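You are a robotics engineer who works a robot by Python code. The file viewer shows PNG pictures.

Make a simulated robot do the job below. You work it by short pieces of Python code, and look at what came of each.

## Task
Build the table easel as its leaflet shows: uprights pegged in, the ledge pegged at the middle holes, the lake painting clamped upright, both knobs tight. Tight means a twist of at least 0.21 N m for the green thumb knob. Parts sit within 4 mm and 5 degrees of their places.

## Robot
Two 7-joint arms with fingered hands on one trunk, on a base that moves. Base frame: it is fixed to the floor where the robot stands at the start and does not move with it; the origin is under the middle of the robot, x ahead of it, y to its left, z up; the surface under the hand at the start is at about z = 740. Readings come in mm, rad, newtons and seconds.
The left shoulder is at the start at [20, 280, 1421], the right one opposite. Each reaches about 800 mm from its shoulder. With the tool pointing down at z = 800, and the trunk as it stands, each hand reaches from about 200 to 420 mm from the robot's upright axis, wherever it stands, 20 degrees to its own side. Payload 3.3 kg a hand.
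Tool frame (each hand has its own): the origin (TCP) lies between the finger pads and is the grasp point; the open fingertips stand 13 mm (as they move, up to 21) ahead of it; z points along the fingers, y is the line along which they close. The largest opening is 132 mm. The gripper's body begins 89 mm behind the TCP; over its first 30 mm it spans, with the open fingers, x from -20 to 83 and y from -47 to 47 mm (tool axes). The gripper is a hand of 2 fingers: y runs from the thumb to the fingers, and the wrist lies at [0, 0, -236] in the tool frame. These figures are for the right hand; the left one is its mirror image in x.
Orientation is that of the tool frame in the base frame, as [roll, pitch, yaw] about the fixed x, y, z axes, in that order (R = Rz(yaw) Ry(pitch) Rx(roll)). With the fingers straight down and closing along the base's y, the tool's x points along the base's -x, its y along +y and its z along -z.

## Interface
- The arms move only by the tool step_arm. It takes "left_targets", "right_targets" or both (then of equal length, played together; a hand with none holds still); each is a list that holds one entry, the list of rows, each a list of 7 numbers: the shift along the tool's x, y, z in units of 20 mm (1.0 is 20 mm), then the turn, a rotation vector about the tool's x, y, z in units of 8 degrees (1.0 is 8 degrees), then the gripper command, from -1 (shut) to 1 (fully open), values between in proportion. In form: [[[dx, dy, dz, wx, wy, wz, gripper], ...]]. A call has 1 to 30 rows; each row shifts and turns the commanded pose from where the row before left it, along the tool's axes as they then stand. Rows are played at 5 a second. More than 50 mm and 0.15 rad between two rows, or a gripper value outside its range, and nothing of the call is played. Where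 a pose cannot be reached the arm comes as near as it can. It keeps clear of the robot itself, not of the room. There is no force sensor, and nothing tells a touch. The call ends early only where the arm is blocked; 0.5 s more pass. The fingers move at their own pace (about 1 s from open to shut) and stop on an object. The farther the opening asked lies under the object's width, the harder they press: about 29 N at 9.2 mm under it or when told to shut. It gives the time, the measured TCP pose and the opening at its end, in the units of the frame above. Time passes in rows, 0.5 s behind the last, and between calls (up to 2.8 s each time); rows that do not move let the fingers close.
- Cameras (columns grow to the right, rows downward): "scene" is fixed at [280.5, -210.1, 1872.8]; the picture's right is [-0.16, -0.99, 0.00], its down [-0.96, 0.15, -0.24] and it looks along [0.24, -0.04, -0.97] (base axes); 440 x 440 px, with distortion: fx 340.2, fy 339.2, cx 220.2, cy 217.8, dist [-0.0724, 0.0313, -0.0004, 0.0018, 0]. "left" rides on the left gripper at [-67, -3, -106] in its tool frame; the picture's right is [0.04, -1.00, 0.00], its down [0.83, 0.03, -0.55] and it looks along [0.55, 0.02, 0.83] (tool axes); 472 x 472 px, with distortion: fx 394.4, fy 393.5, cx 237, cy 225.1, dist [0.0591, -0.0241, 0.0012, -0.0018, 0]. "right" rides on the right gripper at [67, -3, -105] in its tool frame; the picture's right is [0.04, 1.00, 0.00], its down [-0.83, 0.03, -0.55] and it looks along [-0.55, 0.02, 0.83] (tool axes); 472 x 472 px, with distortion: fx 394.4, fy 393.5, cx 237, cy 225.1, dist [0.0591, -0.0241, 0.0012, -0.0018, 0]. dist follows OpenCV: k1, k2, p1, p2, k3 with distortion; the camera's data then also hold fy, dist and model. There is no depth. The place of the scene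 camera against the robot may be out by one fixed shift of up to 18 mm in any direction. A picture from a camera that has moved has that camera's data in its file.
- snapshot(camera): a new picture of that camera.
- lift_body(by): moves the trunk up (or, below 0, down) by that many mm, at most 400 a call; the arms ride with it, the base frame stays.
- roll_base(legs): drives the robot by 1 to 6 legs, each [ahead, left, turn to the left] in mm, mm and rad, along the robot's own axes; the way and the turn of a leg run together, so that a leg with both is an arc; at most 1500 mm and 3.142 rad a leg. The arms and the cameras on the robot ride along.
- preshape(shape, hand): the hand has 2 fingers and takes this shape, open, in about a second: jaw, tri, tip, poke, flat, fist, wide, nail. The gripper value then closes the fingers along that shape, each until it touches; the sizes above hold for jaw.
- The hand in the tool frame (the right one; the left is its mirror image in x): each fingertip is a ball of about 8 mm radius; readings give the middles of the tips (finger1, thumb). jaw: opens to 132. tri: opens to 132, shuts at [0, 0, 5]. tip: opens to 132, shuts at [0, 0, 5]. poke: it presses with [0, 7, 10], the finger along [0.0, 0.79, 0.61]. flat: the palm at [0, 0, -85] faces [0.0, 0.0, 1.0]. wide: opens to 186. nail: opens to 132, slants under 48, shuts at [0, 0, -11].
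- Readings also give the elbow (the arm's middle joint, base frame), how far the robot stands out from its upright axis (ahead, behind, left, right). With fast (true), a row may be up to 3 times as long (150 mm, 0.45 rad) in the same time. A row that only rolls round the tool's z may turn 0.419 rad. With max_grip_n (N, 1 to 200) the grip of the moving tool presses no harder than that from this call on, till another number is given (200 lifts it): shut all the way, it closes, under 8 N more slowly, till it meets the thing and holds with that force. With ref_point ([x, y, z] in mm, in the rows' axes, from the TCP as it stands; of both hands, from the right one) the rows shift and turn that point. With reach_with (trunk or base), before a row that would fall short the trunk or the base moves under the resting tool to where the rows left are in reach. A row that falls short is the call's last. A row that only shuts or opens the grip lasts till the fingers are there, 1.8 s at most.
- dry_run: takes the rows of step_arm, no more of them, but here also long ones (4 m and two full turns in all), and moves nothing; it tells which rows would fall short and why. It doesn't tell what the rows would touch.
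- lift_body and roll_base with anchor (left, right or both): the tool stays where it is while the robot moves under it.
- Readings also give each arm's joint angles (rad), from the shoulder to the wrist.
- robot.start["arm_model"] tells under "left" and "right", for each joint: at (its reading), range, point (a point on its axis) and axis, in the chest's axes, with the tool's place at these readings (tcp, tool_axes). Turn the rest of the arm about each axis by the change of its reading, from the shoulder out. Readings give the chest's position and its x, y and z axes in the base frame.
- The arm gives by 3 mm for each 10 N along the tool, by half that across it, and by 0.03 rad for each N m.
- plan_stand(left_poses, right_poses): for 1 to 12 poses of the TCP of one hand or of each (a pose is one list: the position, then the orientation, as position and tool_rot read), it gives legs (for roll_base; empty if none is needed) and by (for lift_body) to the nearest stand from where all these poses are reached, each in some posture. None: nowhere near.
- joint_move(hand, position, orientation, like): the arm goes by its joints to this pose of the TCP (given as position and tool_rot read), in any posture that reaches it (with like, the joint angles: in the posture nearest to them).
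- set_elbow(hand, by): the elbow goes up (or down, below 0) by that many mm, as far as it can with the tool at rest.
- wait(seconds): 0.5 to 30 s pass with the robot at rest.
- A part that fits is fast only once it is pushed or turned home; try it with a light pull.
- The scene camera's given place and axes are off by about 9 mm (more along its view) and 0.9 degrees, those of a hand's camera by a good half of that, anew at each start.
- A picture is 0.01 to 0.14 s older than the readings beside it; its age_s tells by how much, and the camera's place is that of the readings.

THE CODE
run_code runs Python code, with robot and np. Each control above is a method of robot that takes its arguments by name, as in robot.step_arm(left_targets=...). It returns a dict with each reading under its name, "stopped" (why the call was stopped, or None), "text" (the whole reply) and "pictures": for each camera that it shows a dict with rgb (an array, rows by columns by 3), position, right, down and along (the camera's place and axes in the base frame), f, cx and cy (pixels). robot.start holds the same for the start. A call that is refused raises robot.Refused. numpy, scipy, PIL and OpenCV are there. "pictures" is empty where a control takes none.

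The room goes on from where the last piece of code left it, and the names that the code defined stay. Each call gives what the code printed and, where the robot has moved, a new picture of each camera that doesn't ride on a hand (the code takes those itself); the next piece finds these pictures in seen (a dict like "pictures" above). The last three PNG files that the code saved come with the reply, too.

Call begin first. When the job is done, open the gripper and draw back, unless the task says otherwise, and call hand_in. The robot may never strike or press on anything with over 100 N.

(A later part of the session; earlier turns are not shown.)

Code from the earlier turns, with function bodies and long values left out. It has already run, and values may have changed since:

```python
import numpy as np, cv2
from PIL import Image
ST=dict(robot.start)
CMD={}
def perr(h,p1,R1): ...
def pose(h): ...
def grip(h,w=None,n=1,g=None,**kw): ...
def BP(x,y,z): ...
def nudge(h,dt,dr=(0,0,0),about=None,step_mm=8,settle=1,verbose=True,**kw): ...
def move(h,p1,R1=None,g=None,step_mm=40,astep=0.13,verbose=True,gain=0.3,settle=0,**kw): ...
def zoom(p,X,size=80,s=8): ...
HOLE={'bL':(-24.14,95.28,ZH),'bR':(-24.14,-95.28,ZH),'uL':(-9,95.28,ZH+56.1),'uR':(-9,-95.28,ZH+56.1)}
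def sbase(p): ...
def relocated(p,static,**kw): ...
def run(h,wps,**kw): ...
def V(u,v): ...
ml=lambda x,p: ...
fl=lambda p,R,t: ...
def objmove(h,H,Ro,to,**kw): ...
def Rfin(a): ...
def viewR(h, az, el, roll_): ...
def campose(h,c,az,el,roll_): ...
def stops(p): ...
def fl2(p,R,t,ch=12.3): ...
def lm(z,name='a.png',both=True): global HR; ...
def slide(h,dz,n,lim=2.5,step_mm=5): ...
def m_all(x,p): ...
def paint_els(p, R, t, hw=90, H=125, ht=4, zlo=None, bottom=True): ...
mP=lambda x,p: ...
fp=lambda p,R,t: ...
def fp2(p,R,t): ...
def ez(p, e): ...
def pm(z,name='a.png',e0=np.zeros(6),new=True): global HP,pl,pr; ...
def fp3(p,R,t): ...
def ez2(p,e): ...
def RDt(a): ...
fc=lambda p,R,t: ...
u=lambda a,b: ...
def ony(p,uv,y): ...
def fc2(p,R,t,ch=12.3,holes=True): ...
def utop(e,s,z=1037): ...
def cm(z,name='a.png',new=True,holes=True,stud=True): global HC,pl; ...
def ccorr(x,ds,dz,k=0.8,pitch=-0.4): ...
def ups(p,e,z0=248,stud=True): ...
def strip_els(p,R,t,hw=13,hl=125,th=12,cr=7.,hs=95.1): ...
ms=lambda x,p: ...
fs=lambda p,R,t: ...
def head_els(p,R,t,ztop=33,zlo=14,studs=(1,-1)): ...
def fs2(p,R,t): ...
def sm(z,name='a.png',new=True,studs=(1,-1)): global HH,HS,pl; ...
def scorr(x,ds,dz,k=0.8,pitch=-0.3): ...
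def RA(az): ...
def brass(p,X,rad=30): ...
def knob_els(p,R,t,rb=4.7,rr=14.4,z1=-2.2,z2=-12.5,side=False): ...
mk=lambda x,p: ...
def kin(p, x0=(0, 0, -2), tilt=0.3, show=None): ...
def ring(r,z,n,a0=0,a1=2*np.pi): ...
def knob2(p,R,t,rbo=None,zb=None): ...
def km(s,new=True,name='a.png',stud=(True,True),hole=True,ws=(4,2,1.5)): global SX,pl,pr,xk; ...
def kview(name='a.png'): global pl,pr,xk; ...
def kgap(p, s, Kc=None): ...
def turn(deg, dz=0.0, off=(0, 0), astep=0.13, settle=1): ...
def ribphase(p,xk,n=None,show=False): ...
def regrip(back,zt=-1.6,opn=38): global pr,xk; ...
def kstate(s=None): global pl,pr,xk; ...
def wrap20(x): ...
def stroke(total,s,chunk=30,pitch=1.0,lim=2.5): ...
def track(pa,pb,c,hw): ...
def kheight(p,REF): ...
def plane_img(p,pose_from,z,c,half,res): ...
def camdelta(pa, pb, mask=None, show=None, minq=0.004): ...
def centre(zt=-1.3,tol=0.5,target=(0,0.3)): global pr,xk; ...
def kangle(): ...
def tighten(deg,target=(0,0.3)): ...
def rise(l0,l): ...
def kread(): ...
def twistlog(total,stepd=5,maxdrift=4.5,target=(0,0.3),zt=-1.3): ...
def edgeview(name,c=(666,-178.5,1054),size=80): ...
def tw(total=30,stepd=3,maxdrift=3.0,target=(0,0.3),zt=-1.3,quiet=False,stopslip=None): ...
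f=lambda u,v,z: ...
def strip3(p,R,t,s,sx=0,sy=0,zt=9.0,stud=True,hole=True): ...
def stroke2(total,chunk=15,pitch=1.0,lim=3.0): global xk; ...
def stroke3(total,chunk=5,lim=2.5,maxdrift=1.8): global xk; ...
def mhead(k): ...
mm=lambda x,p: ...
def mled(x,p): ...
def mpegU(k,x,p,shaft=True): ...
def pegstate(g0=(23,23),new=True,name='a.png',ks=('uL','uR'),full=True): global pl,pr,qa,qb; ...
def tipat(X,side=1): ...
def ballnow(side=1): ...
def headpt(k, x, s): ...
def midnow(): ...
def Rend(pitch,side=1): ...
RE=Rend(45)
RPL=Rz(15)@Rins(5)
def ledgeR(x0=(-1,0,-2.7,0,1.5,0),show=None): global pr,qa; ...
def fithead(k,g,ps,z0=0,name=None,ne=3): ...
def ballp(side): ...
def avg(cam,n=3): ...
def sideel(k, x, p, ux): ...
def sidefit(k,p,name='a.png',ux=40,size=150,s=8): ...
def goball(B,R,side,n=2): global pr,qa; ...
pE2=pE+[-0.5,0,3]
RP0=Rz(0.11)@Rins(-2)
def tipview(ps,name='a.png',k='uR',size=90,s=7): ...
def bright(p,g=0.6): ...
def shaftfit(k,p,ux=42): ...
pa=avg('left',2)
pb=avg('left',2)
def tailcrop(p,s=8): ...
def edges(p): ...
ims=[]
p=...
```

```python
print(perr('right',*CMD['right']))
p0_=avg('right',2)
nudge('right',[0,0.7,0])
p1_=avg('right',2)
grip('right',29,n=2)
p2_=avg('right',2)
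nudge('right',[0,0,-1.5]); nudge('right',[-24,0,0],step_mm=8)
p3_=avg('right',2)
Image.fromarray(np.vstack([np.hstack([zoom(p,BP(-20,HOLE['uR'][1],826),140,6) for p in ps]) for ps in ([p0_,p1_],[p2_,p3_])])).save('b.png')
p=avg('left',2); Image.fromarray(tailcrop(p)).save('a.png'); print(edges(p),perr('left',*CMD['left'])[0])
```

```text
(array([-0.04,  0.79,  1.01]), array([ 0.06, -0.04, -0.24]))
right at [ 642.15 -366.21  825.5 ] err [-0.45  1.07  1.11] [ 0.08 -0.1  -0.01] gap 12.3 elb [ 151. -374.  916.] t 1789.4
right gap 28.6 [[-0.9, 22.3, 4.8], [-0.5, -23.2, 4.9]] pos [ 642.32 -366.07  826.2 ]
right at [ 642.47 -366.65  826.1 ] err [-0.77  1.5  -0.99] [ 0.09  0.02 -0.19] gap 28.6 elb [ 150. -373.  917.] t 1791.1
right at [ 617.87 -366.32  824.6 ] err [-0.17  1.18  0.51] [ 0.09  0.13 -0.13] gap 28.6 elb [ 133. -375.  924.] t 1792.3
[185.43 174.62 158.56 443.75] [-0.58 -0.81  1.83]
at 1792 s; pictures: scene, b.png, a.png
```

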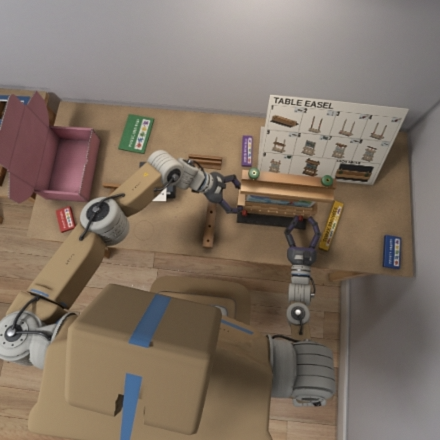

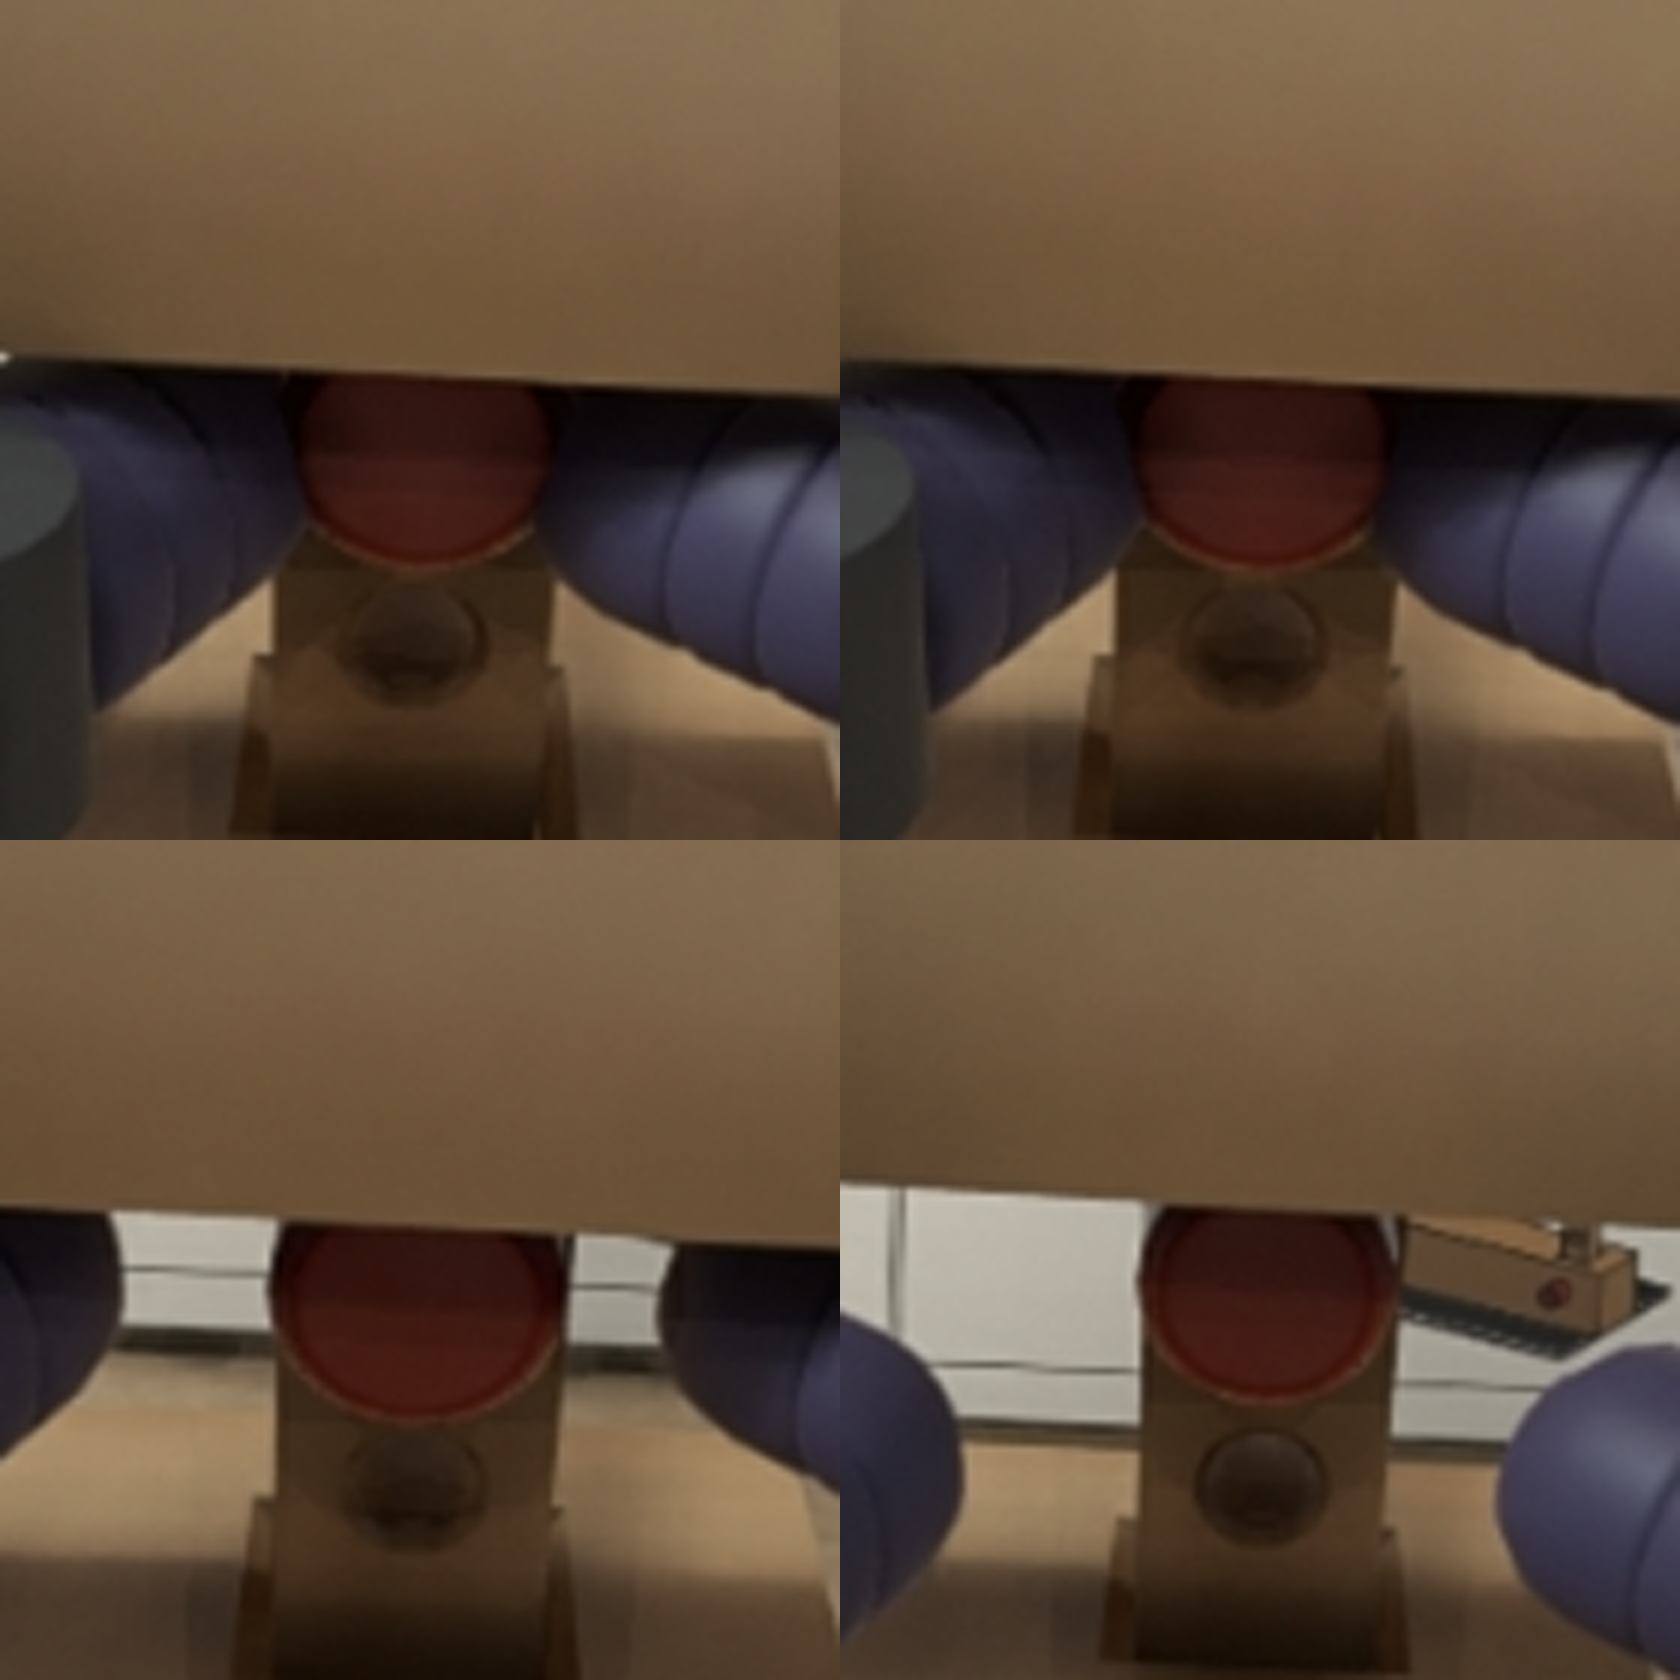

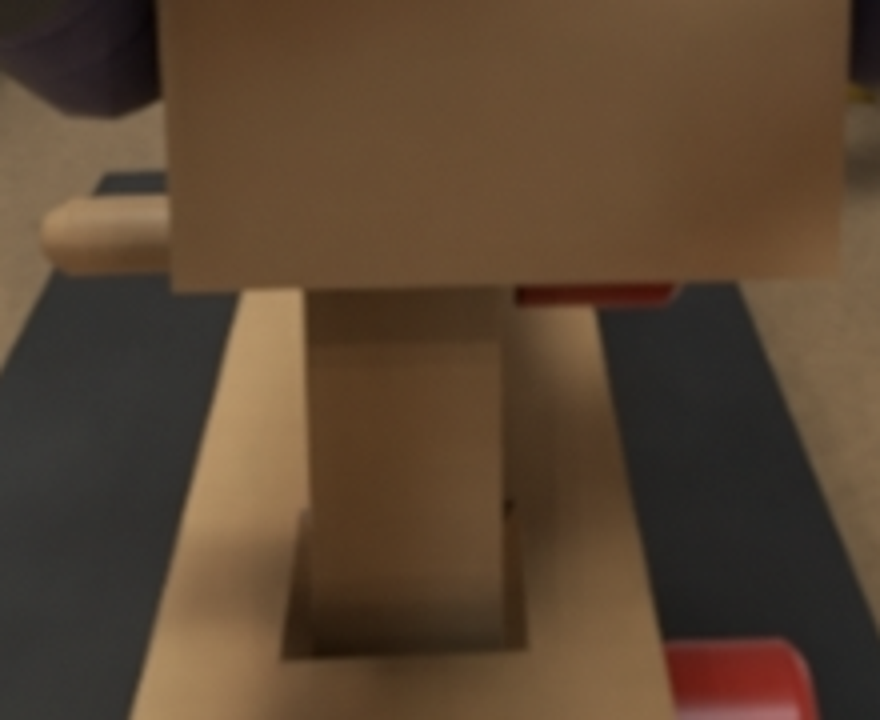

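```python
ims=[]
for i in range(3):
    nudge('left',[0,0,-0.7],verbose=False); p=avg('left',2); ims.append(tailcrop(p)); print(pose('left')[0],perr('left',*CMD['left'])[0],edges(p))
Image.fromarray(np.hstack(ims)).resize((1980,540)).save('a.png')
```

```text
[ 659.64 -154.84  860.5 ] [-0.58 -0.81  1.13] [185.42 174.36 159.47 443.71]
[ 659.49 -154.67  860.1 ] [-0.43 -0.98  0.83] [185.24 174.18 158.74 442.86]
[ 659.49 -154.67  860.1 ] [-0.43 -0.98  0.13] [185.26 173.18 157.76 442.85]
at 1794 s; pictures: scene, a.png
```

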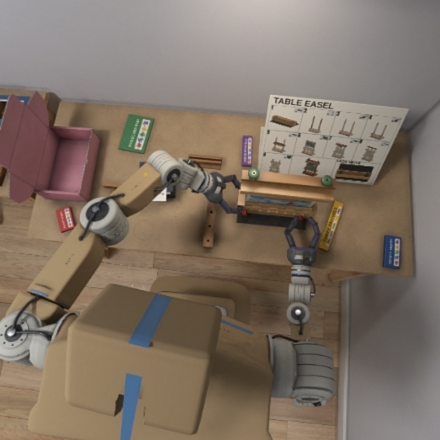

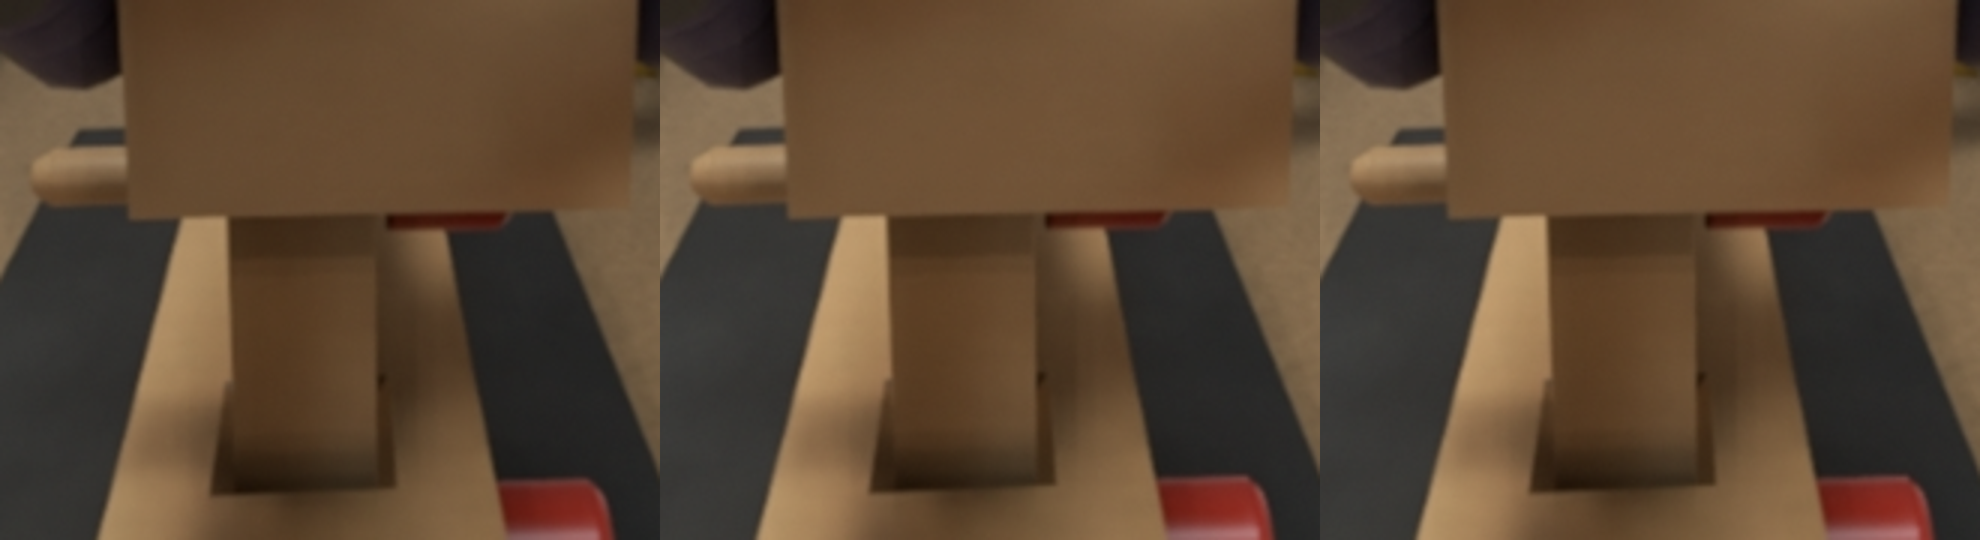

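```python
ims=[]
for i in range(2):
    nudge('left',[0,0,-0.6],verbose=False); p=avg('left',2); ims.append(tailcrop(p)); print(pose('left')[0],perr('left',*CMD['left'])[0],edges(p))
grip('left',g=-1,n=2,max_grip_n=5); p=avg('left',2); ims.append(tailcrop(p)); print(edges(p))
grip('left',76,n=3); p=avg('left',2); ims.append(tailcrop(p)); print(edges(p))
Image.fromarray(np.vstack([np.hstack(ims[:2]),np.hstack(ims[2:])])).save('a.png')
```

```text
[ 659.66 -154.52  859.9 ] [-0.6  -1.13 -0.27] [185.62 174.33 147.07 440.2 ]
[ 659.59 -154.64  859.6 ] [-0.53 -1.01 -0.57] [185.51 174.37 158.64 439.68]
left gap 45.9 [[0.6, 31.2, 5.1], [0.0, -31.3, 5.1]] pos [ 659.32 -154.4   859.6 ]
[184.78 172.62 157.29 439.4 ]
left gap 76.5 [[-0.8, 46.9, 5.2], [-0.2, -45.9, 4.8]] pos [ 658.79 -154.75  859.5 ]
[183.92 173.   156.78 437.73]
at 1798 s; pictures: scene, a.png
```

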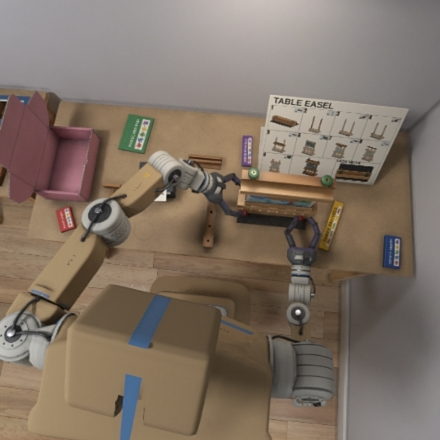

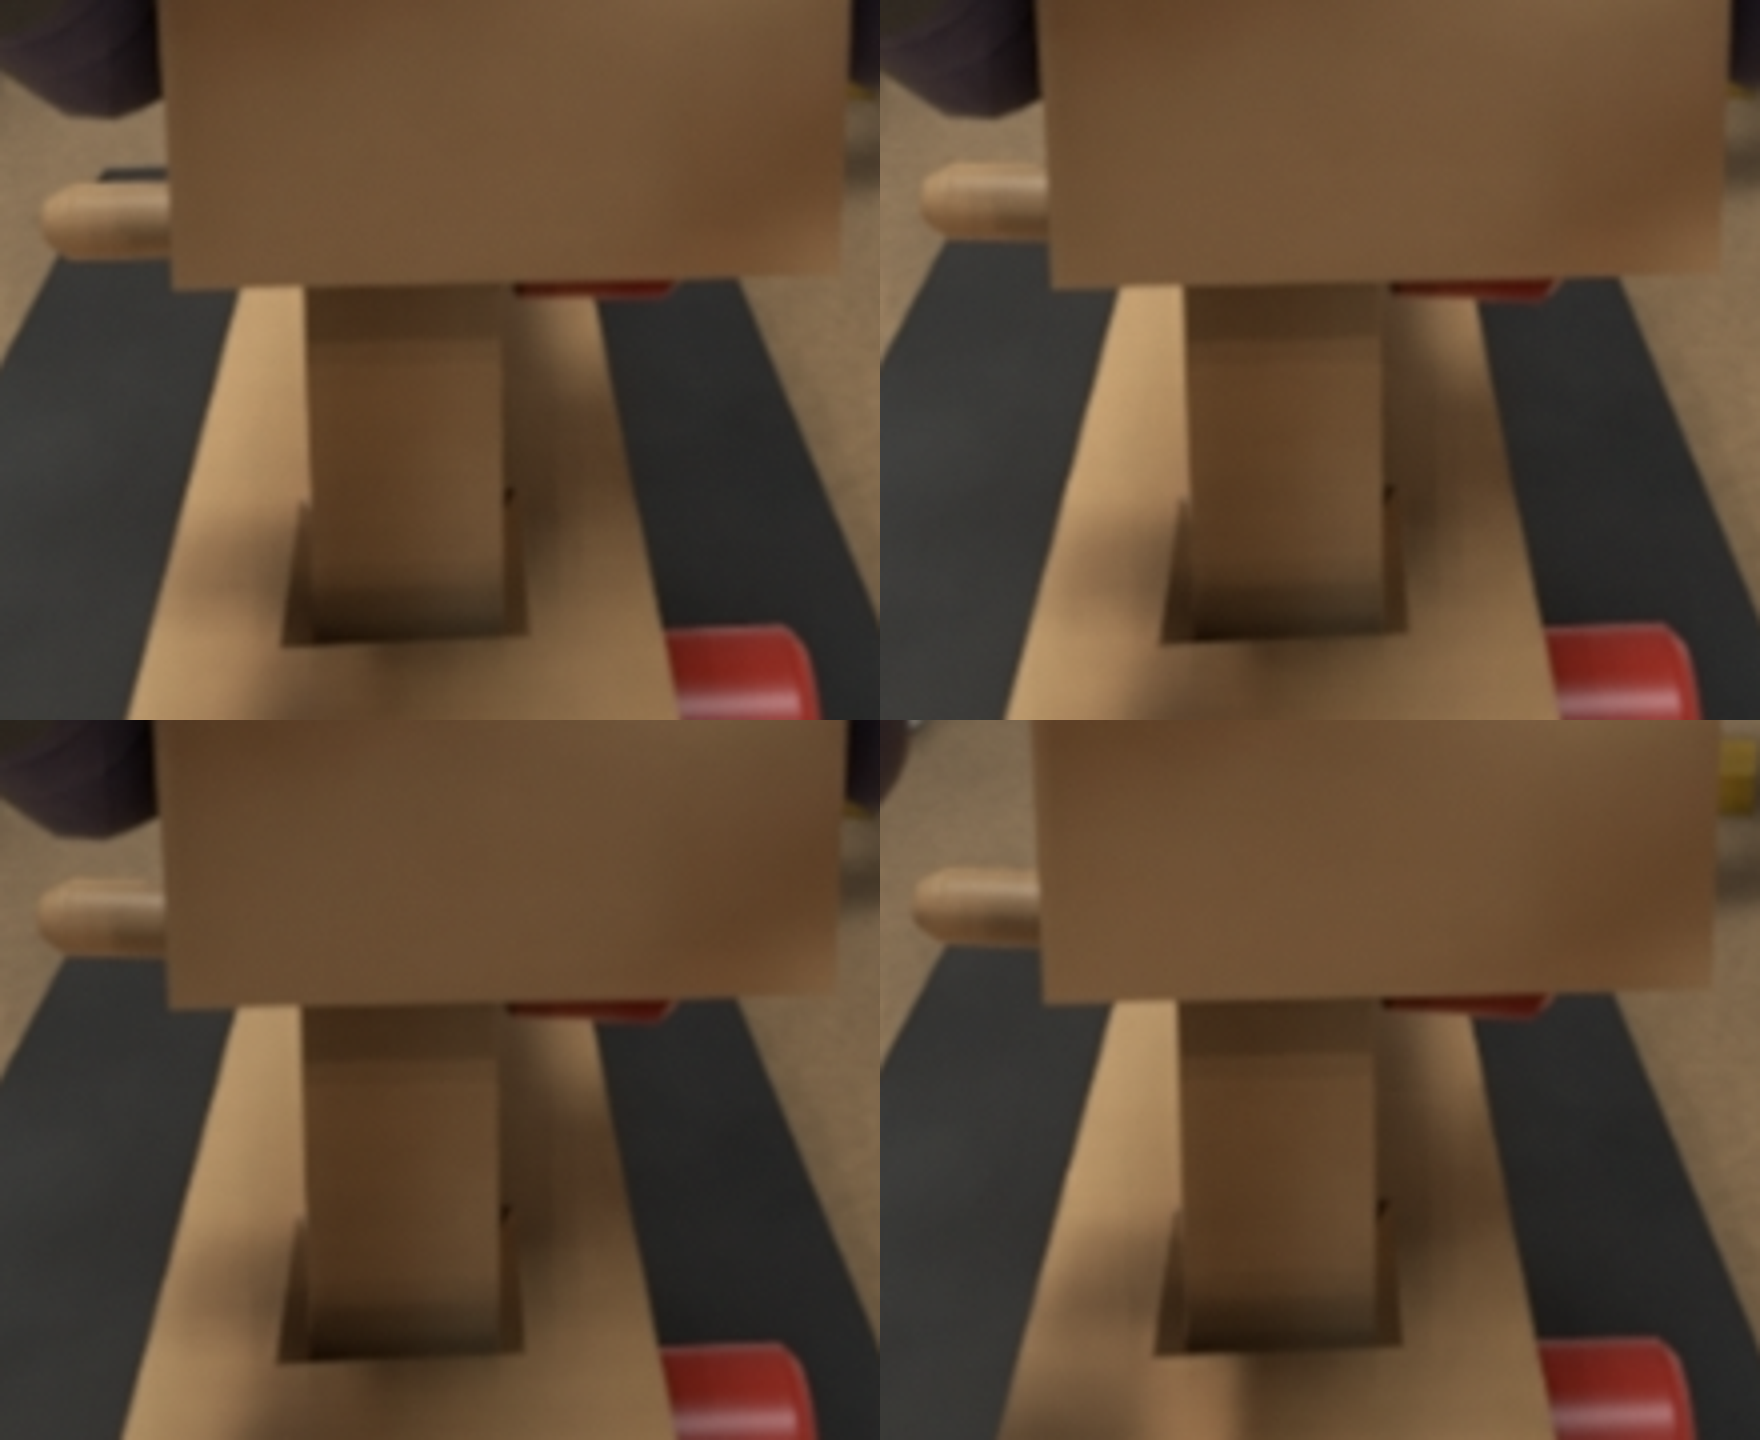

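```python
run('right',[(np.array([590,-364,826.]),RP0)])
grip('right',g=-1,n=3,max_grip_n=15)
run('right',[(np.array([595,-280,828.]),RPL),(np.array([610,-189.7,827.6]),RPL)])
pr=avg('right',2); qa=relocated(pr,sbase); print(qa['position']-pr['position'],midnow(),ballp(1),ballp(-1),BP(-25,HOLE['uL'][1],829.5))
Image.fromarray(pr['rgb']).resize((944,944),Image.LANCZOS).save('a.png')
```

```text
right at [ 590.57 -365.16  824.9 ] err [-0.57  1.16  1.1 ] [ 0.1  -0.01 -0.1 ] gap 28.6 elb [ 108. -373.  930.] t 1798.8
[-0.461, 0.251, -0.073, 1.74, 0.197, 0.34, 1.817]
right gap 0.0 [[-0.6, 5.3, 5.2], [-0.3, -3.8, 4.3]] pos [ 590.42 -364.99  825.1 ]
right at [ 610.41 -188.53  827.3 ] err [-0.41 -1.17  0.3 ] [ 0.12 -0.12  0.29] gap 0.0 elb [ 135. -337.  913.] t 1803.6
[-0.347, 0.145, -0.349, 1.836, 0.12, 0.044, 1.585]
[1.21 0.15 0.74] [ 615.86 -187.26  827.65] [ 618.21 -193.88  827.61] [ 614.66 -180.34  827.58] [ 645.63 -177.19  829.5 ]
at 1804 s; pictures: scene, a.png
```

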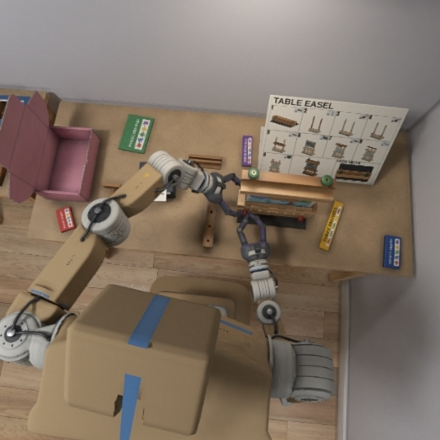

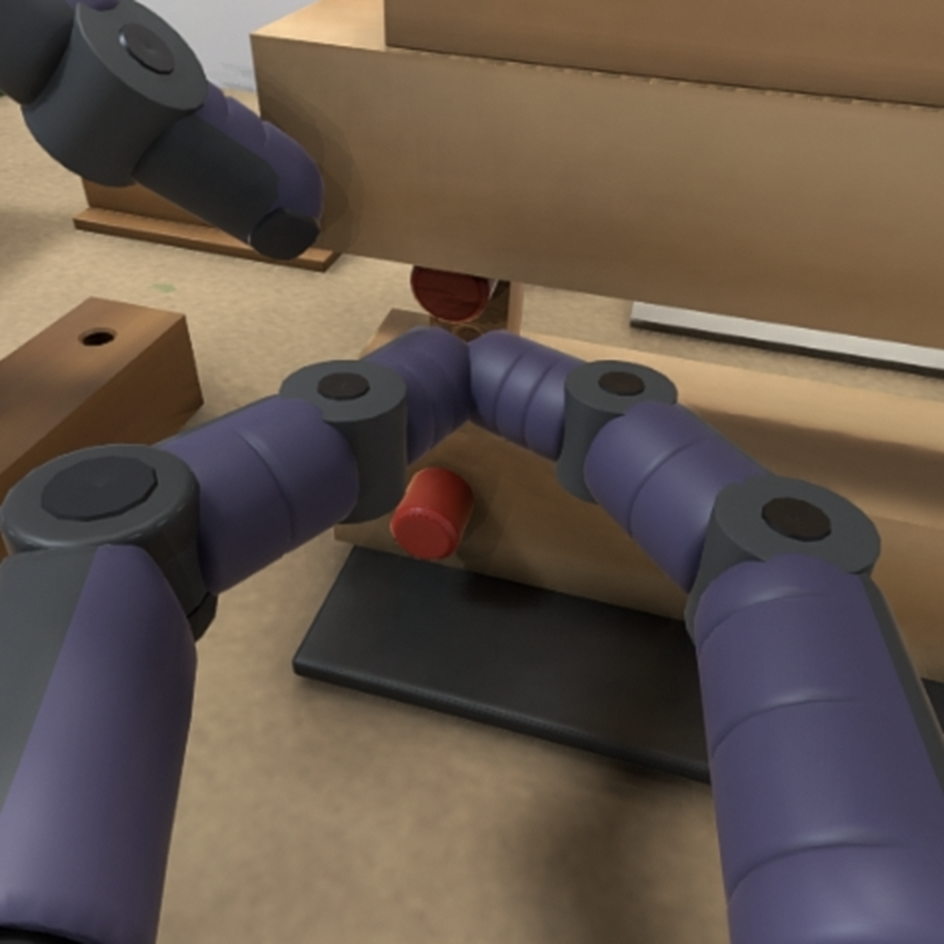

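```python
move('left',np.array([660.0,-155.2,860.0]),RE,gain=0,settle=1)
grip('left',58,n=1); grip('left',g=-1,n=3,max_grip_n=16)
ims=[tailcrop(avg('left',2))]
for i in range(3):
    nudge('left',[0,0,0.7],verbose=False); p=avg('left',2); ims.append(tailcrop(p)); print(pose('left')[0],perr('left',*CMD['left'])[0],edges(p))
Image.fromarray(np.vstack([np.hstack(ims[:2]),np.hstack(ims[2:])])).resize((1320,1080)).save('a.png')
move('right',np.array([624,-186.2,827.4]),RPL,step_mm=8,settle=1)
pr=avg('right',2); qa=relocated(pr,sbase); print(qa['position']-pr['position'],midnow(),ballp(1),ballp(-1),BP(-25,HOLE['uL'][1],829.5))
Image.fromarray(pr['rgb']).resize((944,944),Image.LANCZOS).save('b.png')
```

```text
left at [ 659.89 -155.39  860.6 ] err [ 0.11  0.19 -0.6 ] [-0.08  0.02 -0.03] gap 76.5 elb [ 482.  161. 1121.] t 1804.1
left gap 58.1 [[-0.8, 37.6, 4.7], [-0.2, -37.0, 4.0]] pos [ 659.6  -155.47  860.7 ]
left gap 46.2 [[-0.3, 30.6, 5.4], [-0.3, -30.7, 4.4]] pos [ 659.84 -155.61  860.5 ]
[ 660.35 -155.58  860.6 ] [-0.35  0.38  0.1 ] [185.7  174.15 159.17 439.22]
[ 660.32 -155.48  860.8 ] [-0.32  0.28  0.6 ] [185.79 174.63 147.08 439.19]
[ 660.2  -155.41  861.  ] [-0.2   0.21  1.1 ] [185.68 173.76 158.13 439.68]
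right at [ 624.43 -188.34  825.8 ] err [-0.43  2.14  1.6 ] [ 0.09 -0.12  0.17] gap 0.0 elb [ 146. -335.  910.] t 1809.5
[1.   1.79 1.17] [ 629.66 -185.43  826.58] [ 632.03 -192.04  826.53] [ 628.45 -178.51  826.52] [ 645.63 -177.19  829.5 ]
at 1809 s; pictures: scene, a.png, b.png
```

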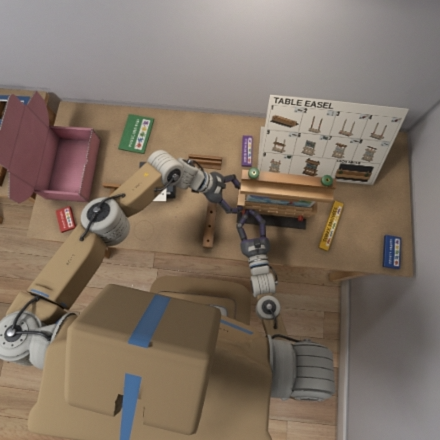

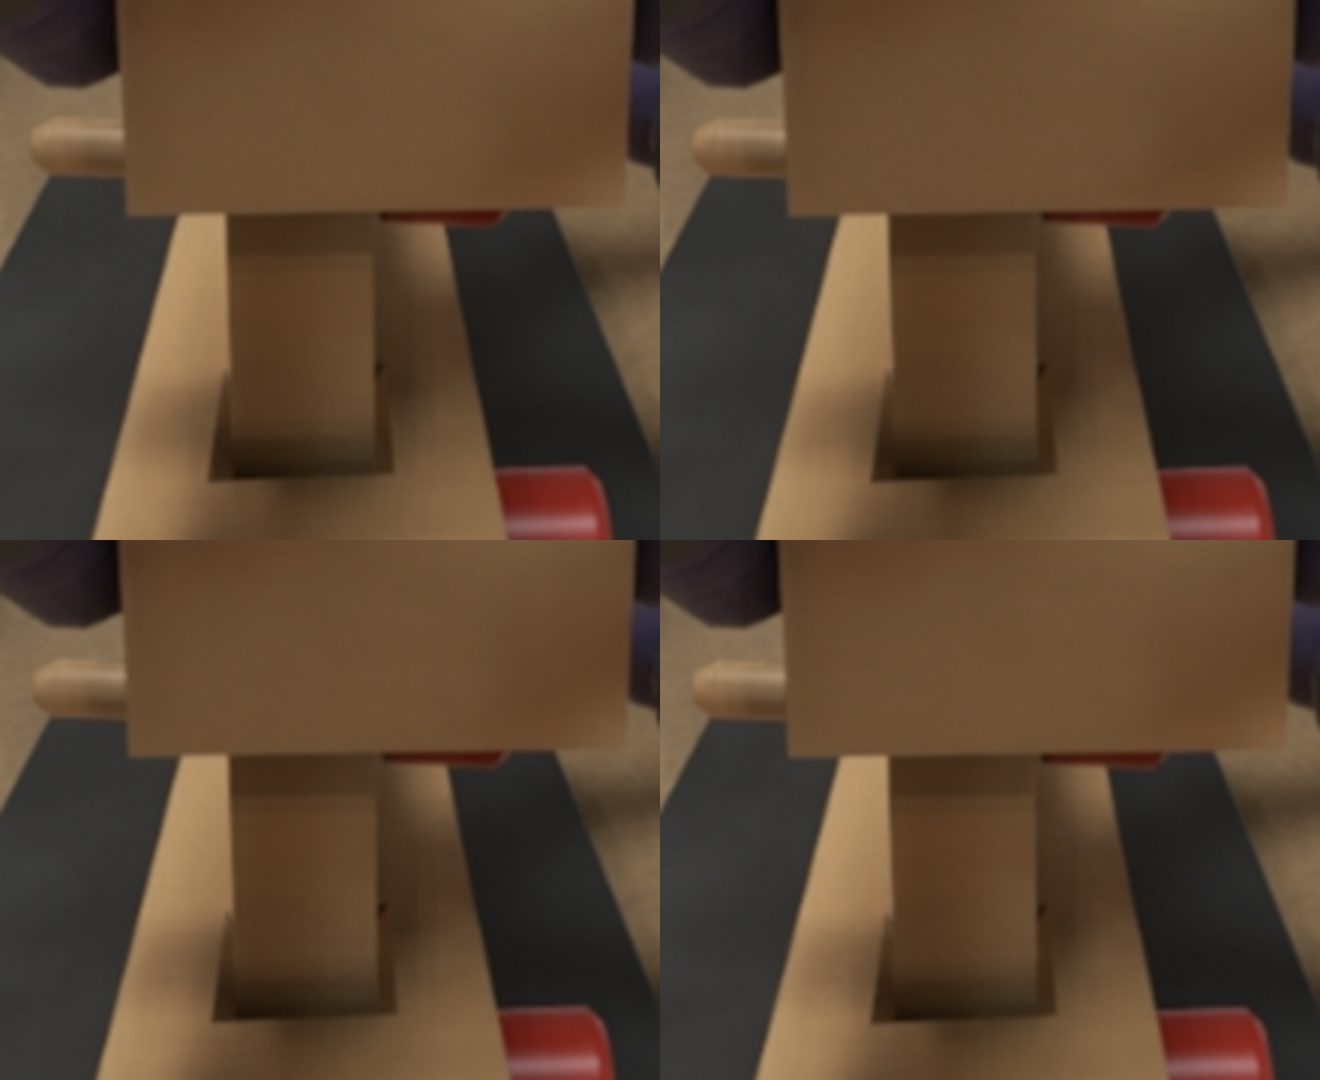

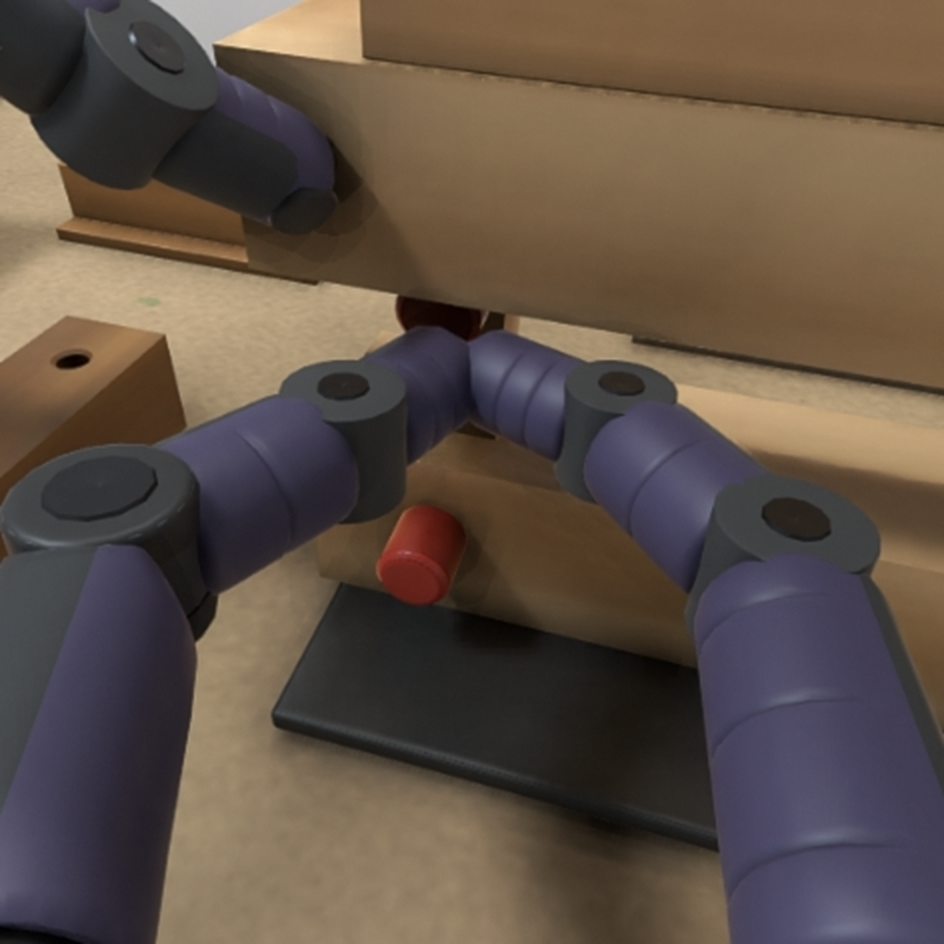

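```python
ims=[]
for i in range(2):
    nudge('left',[0,0,0.6],verbose=False); p=avg('left',2); ims.append(tailcrop(p)); print(pose('left')[0],perr('left',*CMD['left'])[0],edges(p))
Image.fromarray(np.hstack(ims)).resize((1320,540)).save('a.png')
nudge('right',[2,0.6,1.6])
pr=avg('right',2); qa=relocated(pr,sbase); print(qa['position']-pr['position'],midnow(),ballp(1),ballp(-1),BP(-25,HOLE['uL'][1],829.5))
```

```text
[ 660.01 -153.5   860.9 ] [-0.01 -1.7   1.8 ] [185.6  174.15 159.06 440.5 ]
[ 659.4  -155.11  862.  ] [ 0.6  -0.09  1.3 ] [185.54 174.08 159.11 443.31]
right at [ 626.29 -186.4   828.1 ] err [-0.17  0.16  0.42] [ 0.11 -0.19  0.24] gap 0.0 elb [ 149. -330.  910.] t 1811.0
[ 0.95 -0.03  0.21] [ 631.48 -185.31  827.91] [ 633.83 -191.93  827.86] [ 630.28 -178.39  827.84] [ 645.63 -177.19  829.5 ]
at 1811 s; pictures: scene, a.png
```

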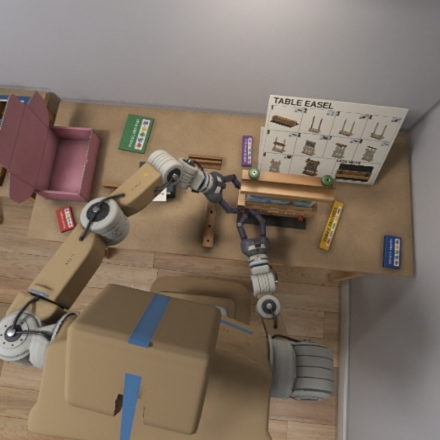

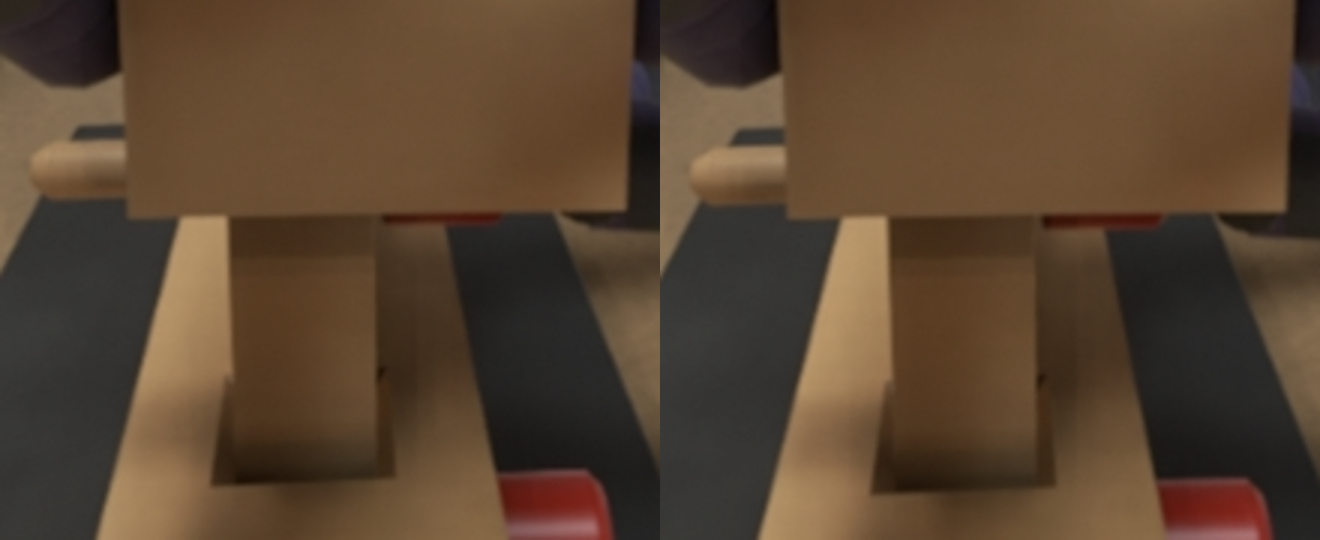

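```python
nudge('right',[3,0.5,0.6])
ims=[tailcrop(avg('left',2))]
for i in range(5):
    nudge('right',[0.9,0,0],verbose=False); p=avg('left',2); ims.append(tailcrop(p)); e=perr('right',*CMD['right'])[0]; print(pose('right')[0],e,pose('left')[0],edges(p))
    if e[0]>1.5: break
while len(ims)<6: ims.append(ims[-1]*0)
Image.fromarray(np.vstack([np.hstack([i[100:420] for i in ims[k:k+2]]) for k in (0,2,4)])).save('a.png')
```

```text
right at [ 628.58 -185.28  828.1 ] err [ 0.55 -0.46  1.02] [ 0.1  -0.2   0.01] gap 0.0 elb [ 151. -331.  909.] t 1811.5
[ 630.32 -186.37  829.8 ] [-0.29  0.63 -0.68] [ 659.4  -155.11  862.  ] [185.57 173.68 158.22 443.35]
[ 631.27 -186.43  828.2 ] [-0.34  0.69  0.92] [ 659.4  -155.11  862.  ] [185.55 171.5  158.67 443.34]
[ 631.78 -185.26  828.6 ] [ 0.04 -0.48  0.52] [ 659.37 -155.01  862.  ] [185.54 175.   159.41 443.34]
[ 631.95 -185.11  828.8 ] [ 0.78 -0.63  0.32] [ 659.49 -155.08  862.1 ] [185.34 173.95 159.1  443.39]
[ 632.86 -185.8   828.9 ] [0.77 0.06 0.22] [ 659.54 -154.86  862.  ] [184.84 171.73 157.2  443.  ]
at 1814 s; pictures: scene, a.png
```

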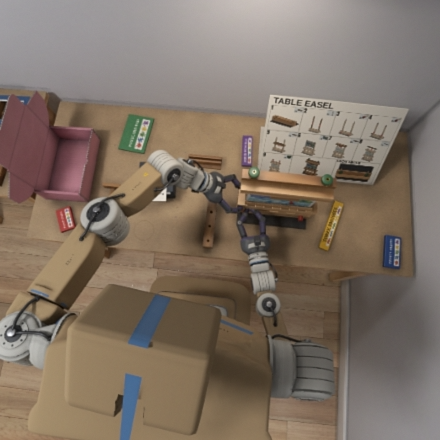

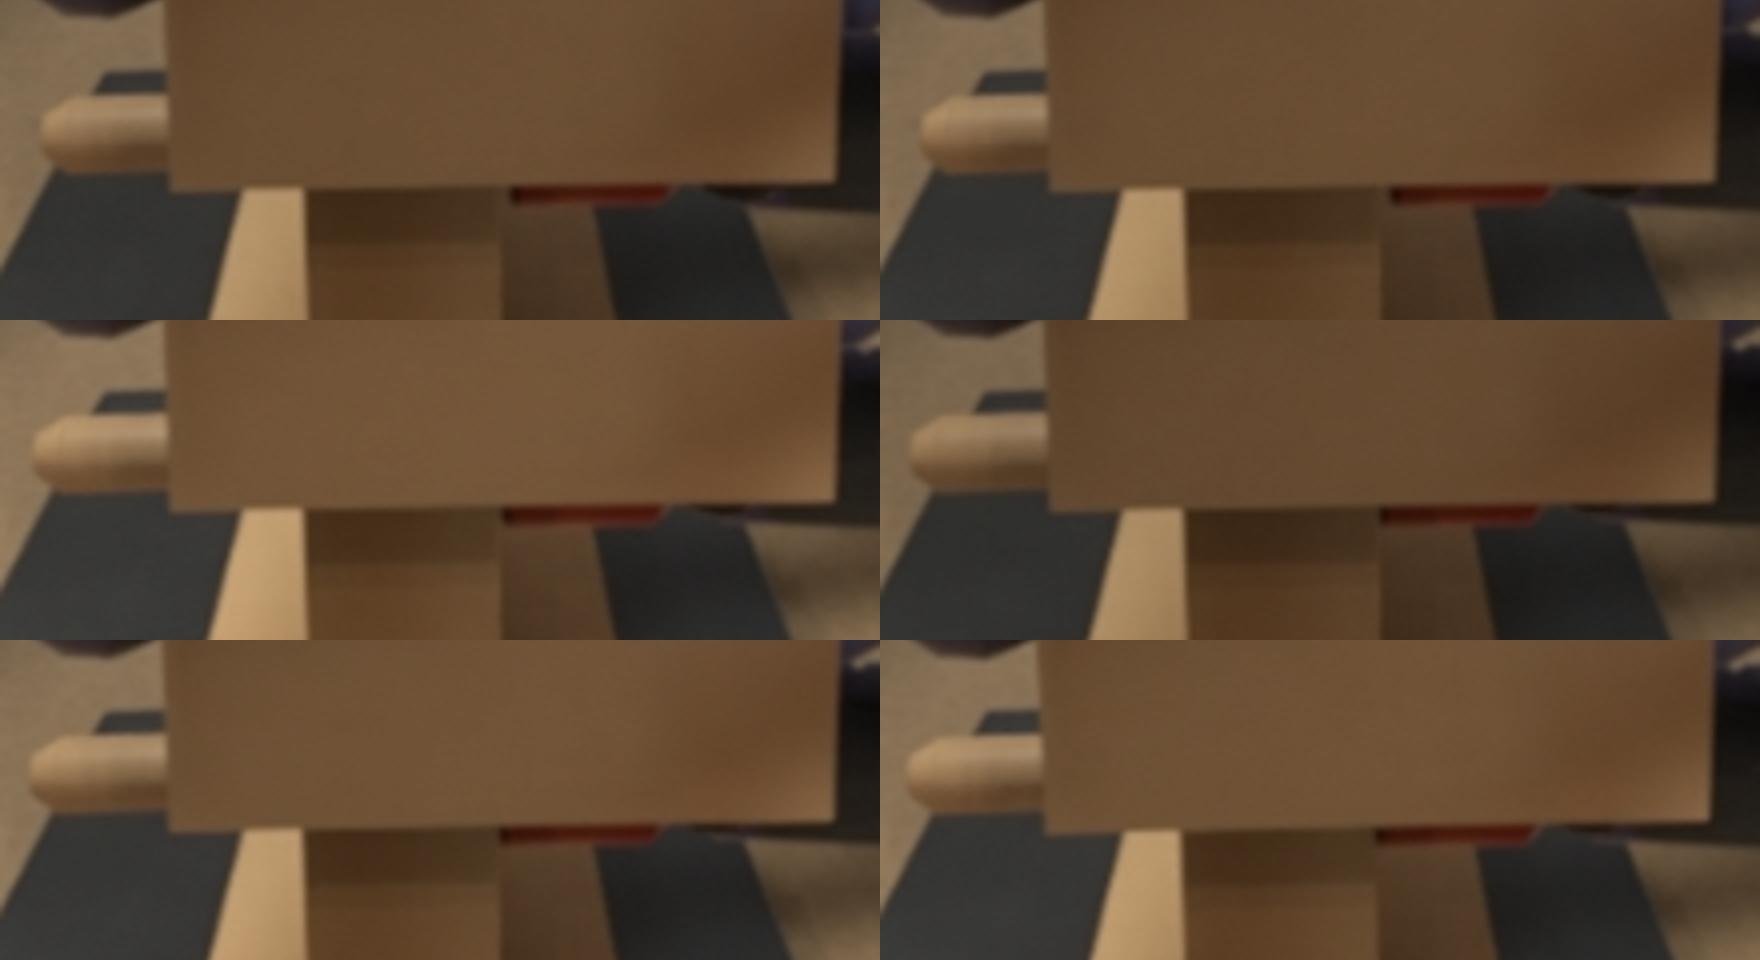

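```python
nudge('right',[-3,0,-0.5],step_mm=3); nudge('right',[-20,0,-1],step_mm=8)
ims=[tailcrop(avg('left',2))]
nudge('left',[-0.7,0,0],verbose=False); p=avg('left',2); ims.append(tailcrop(p)); print(pose('left')[0],perr('left',*CMD['left'])[0],edges(p))
for i in range(3):
    nudge('left',[0,0,-0.9],verbose=False); p=avg('left',2); ims.append(tailcrop(p)); print(pose('left')[0],perr('left',*CMD['left'])[0],edges(p))
grip('left',g=-1,n=2,max_grip_n=5)
grip('left',76,n=3); p=avg('left',2); ims.append(tailcrop(p)); print(edges(p))
Image.fromarray(np.vstack([np.hstack([i[100:420] for i in ims[k:k+2]]) for k in (0,2,4)])).save('a.png')
```

```text
right at [ 631.15 -186.77  827.8 ] err [-0.52  1.03  0.82] [ 0.11 -0.19  0.01] gap 0.0 elb [ 150. -331.  908.] t 1814.9
right at [ 611.37 -186.31  828.1 ] err [-0.75  0.57 -0.48] [ 0.07 -0.2  -0.05] gap 0.0 elb [ 133. -336.  914.] t 1815.9
[ 659.28 -155.03  862.1 ] [ 0.02 -0.17  1.2 ] [185.07 170.42 157.51 443.38]
[ 659.22 -154.84  861.5 ] [ 0.08 -0.36  0.9 ] [185.01 170.58 156.92 441.81]
[ 659.52 -153.62  860.4 ] [-0.22 -1.58  1.1 ] [185.01 173.8  157.48 440.74]
[ 659.43 -153.65  860.2 ] [-0.13 -1.55  0.4 ] [184.77 170.31 156.79 440.23]
left gap 46.4 [[-0.5, 30.9, 5.7], [-0.3, -32.5, 5.0]] pos [ 659.4  -153.55  860.2 ]
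left gap 76.3 [[0.3, 46.6, 5.5], [-0.5, -45.9, 4.6]] pos [ 658.78 -154.34  858.5 ]
[184.03 173.   157.89 438.84]
at 1821 s; pictures: scene, a.png
```

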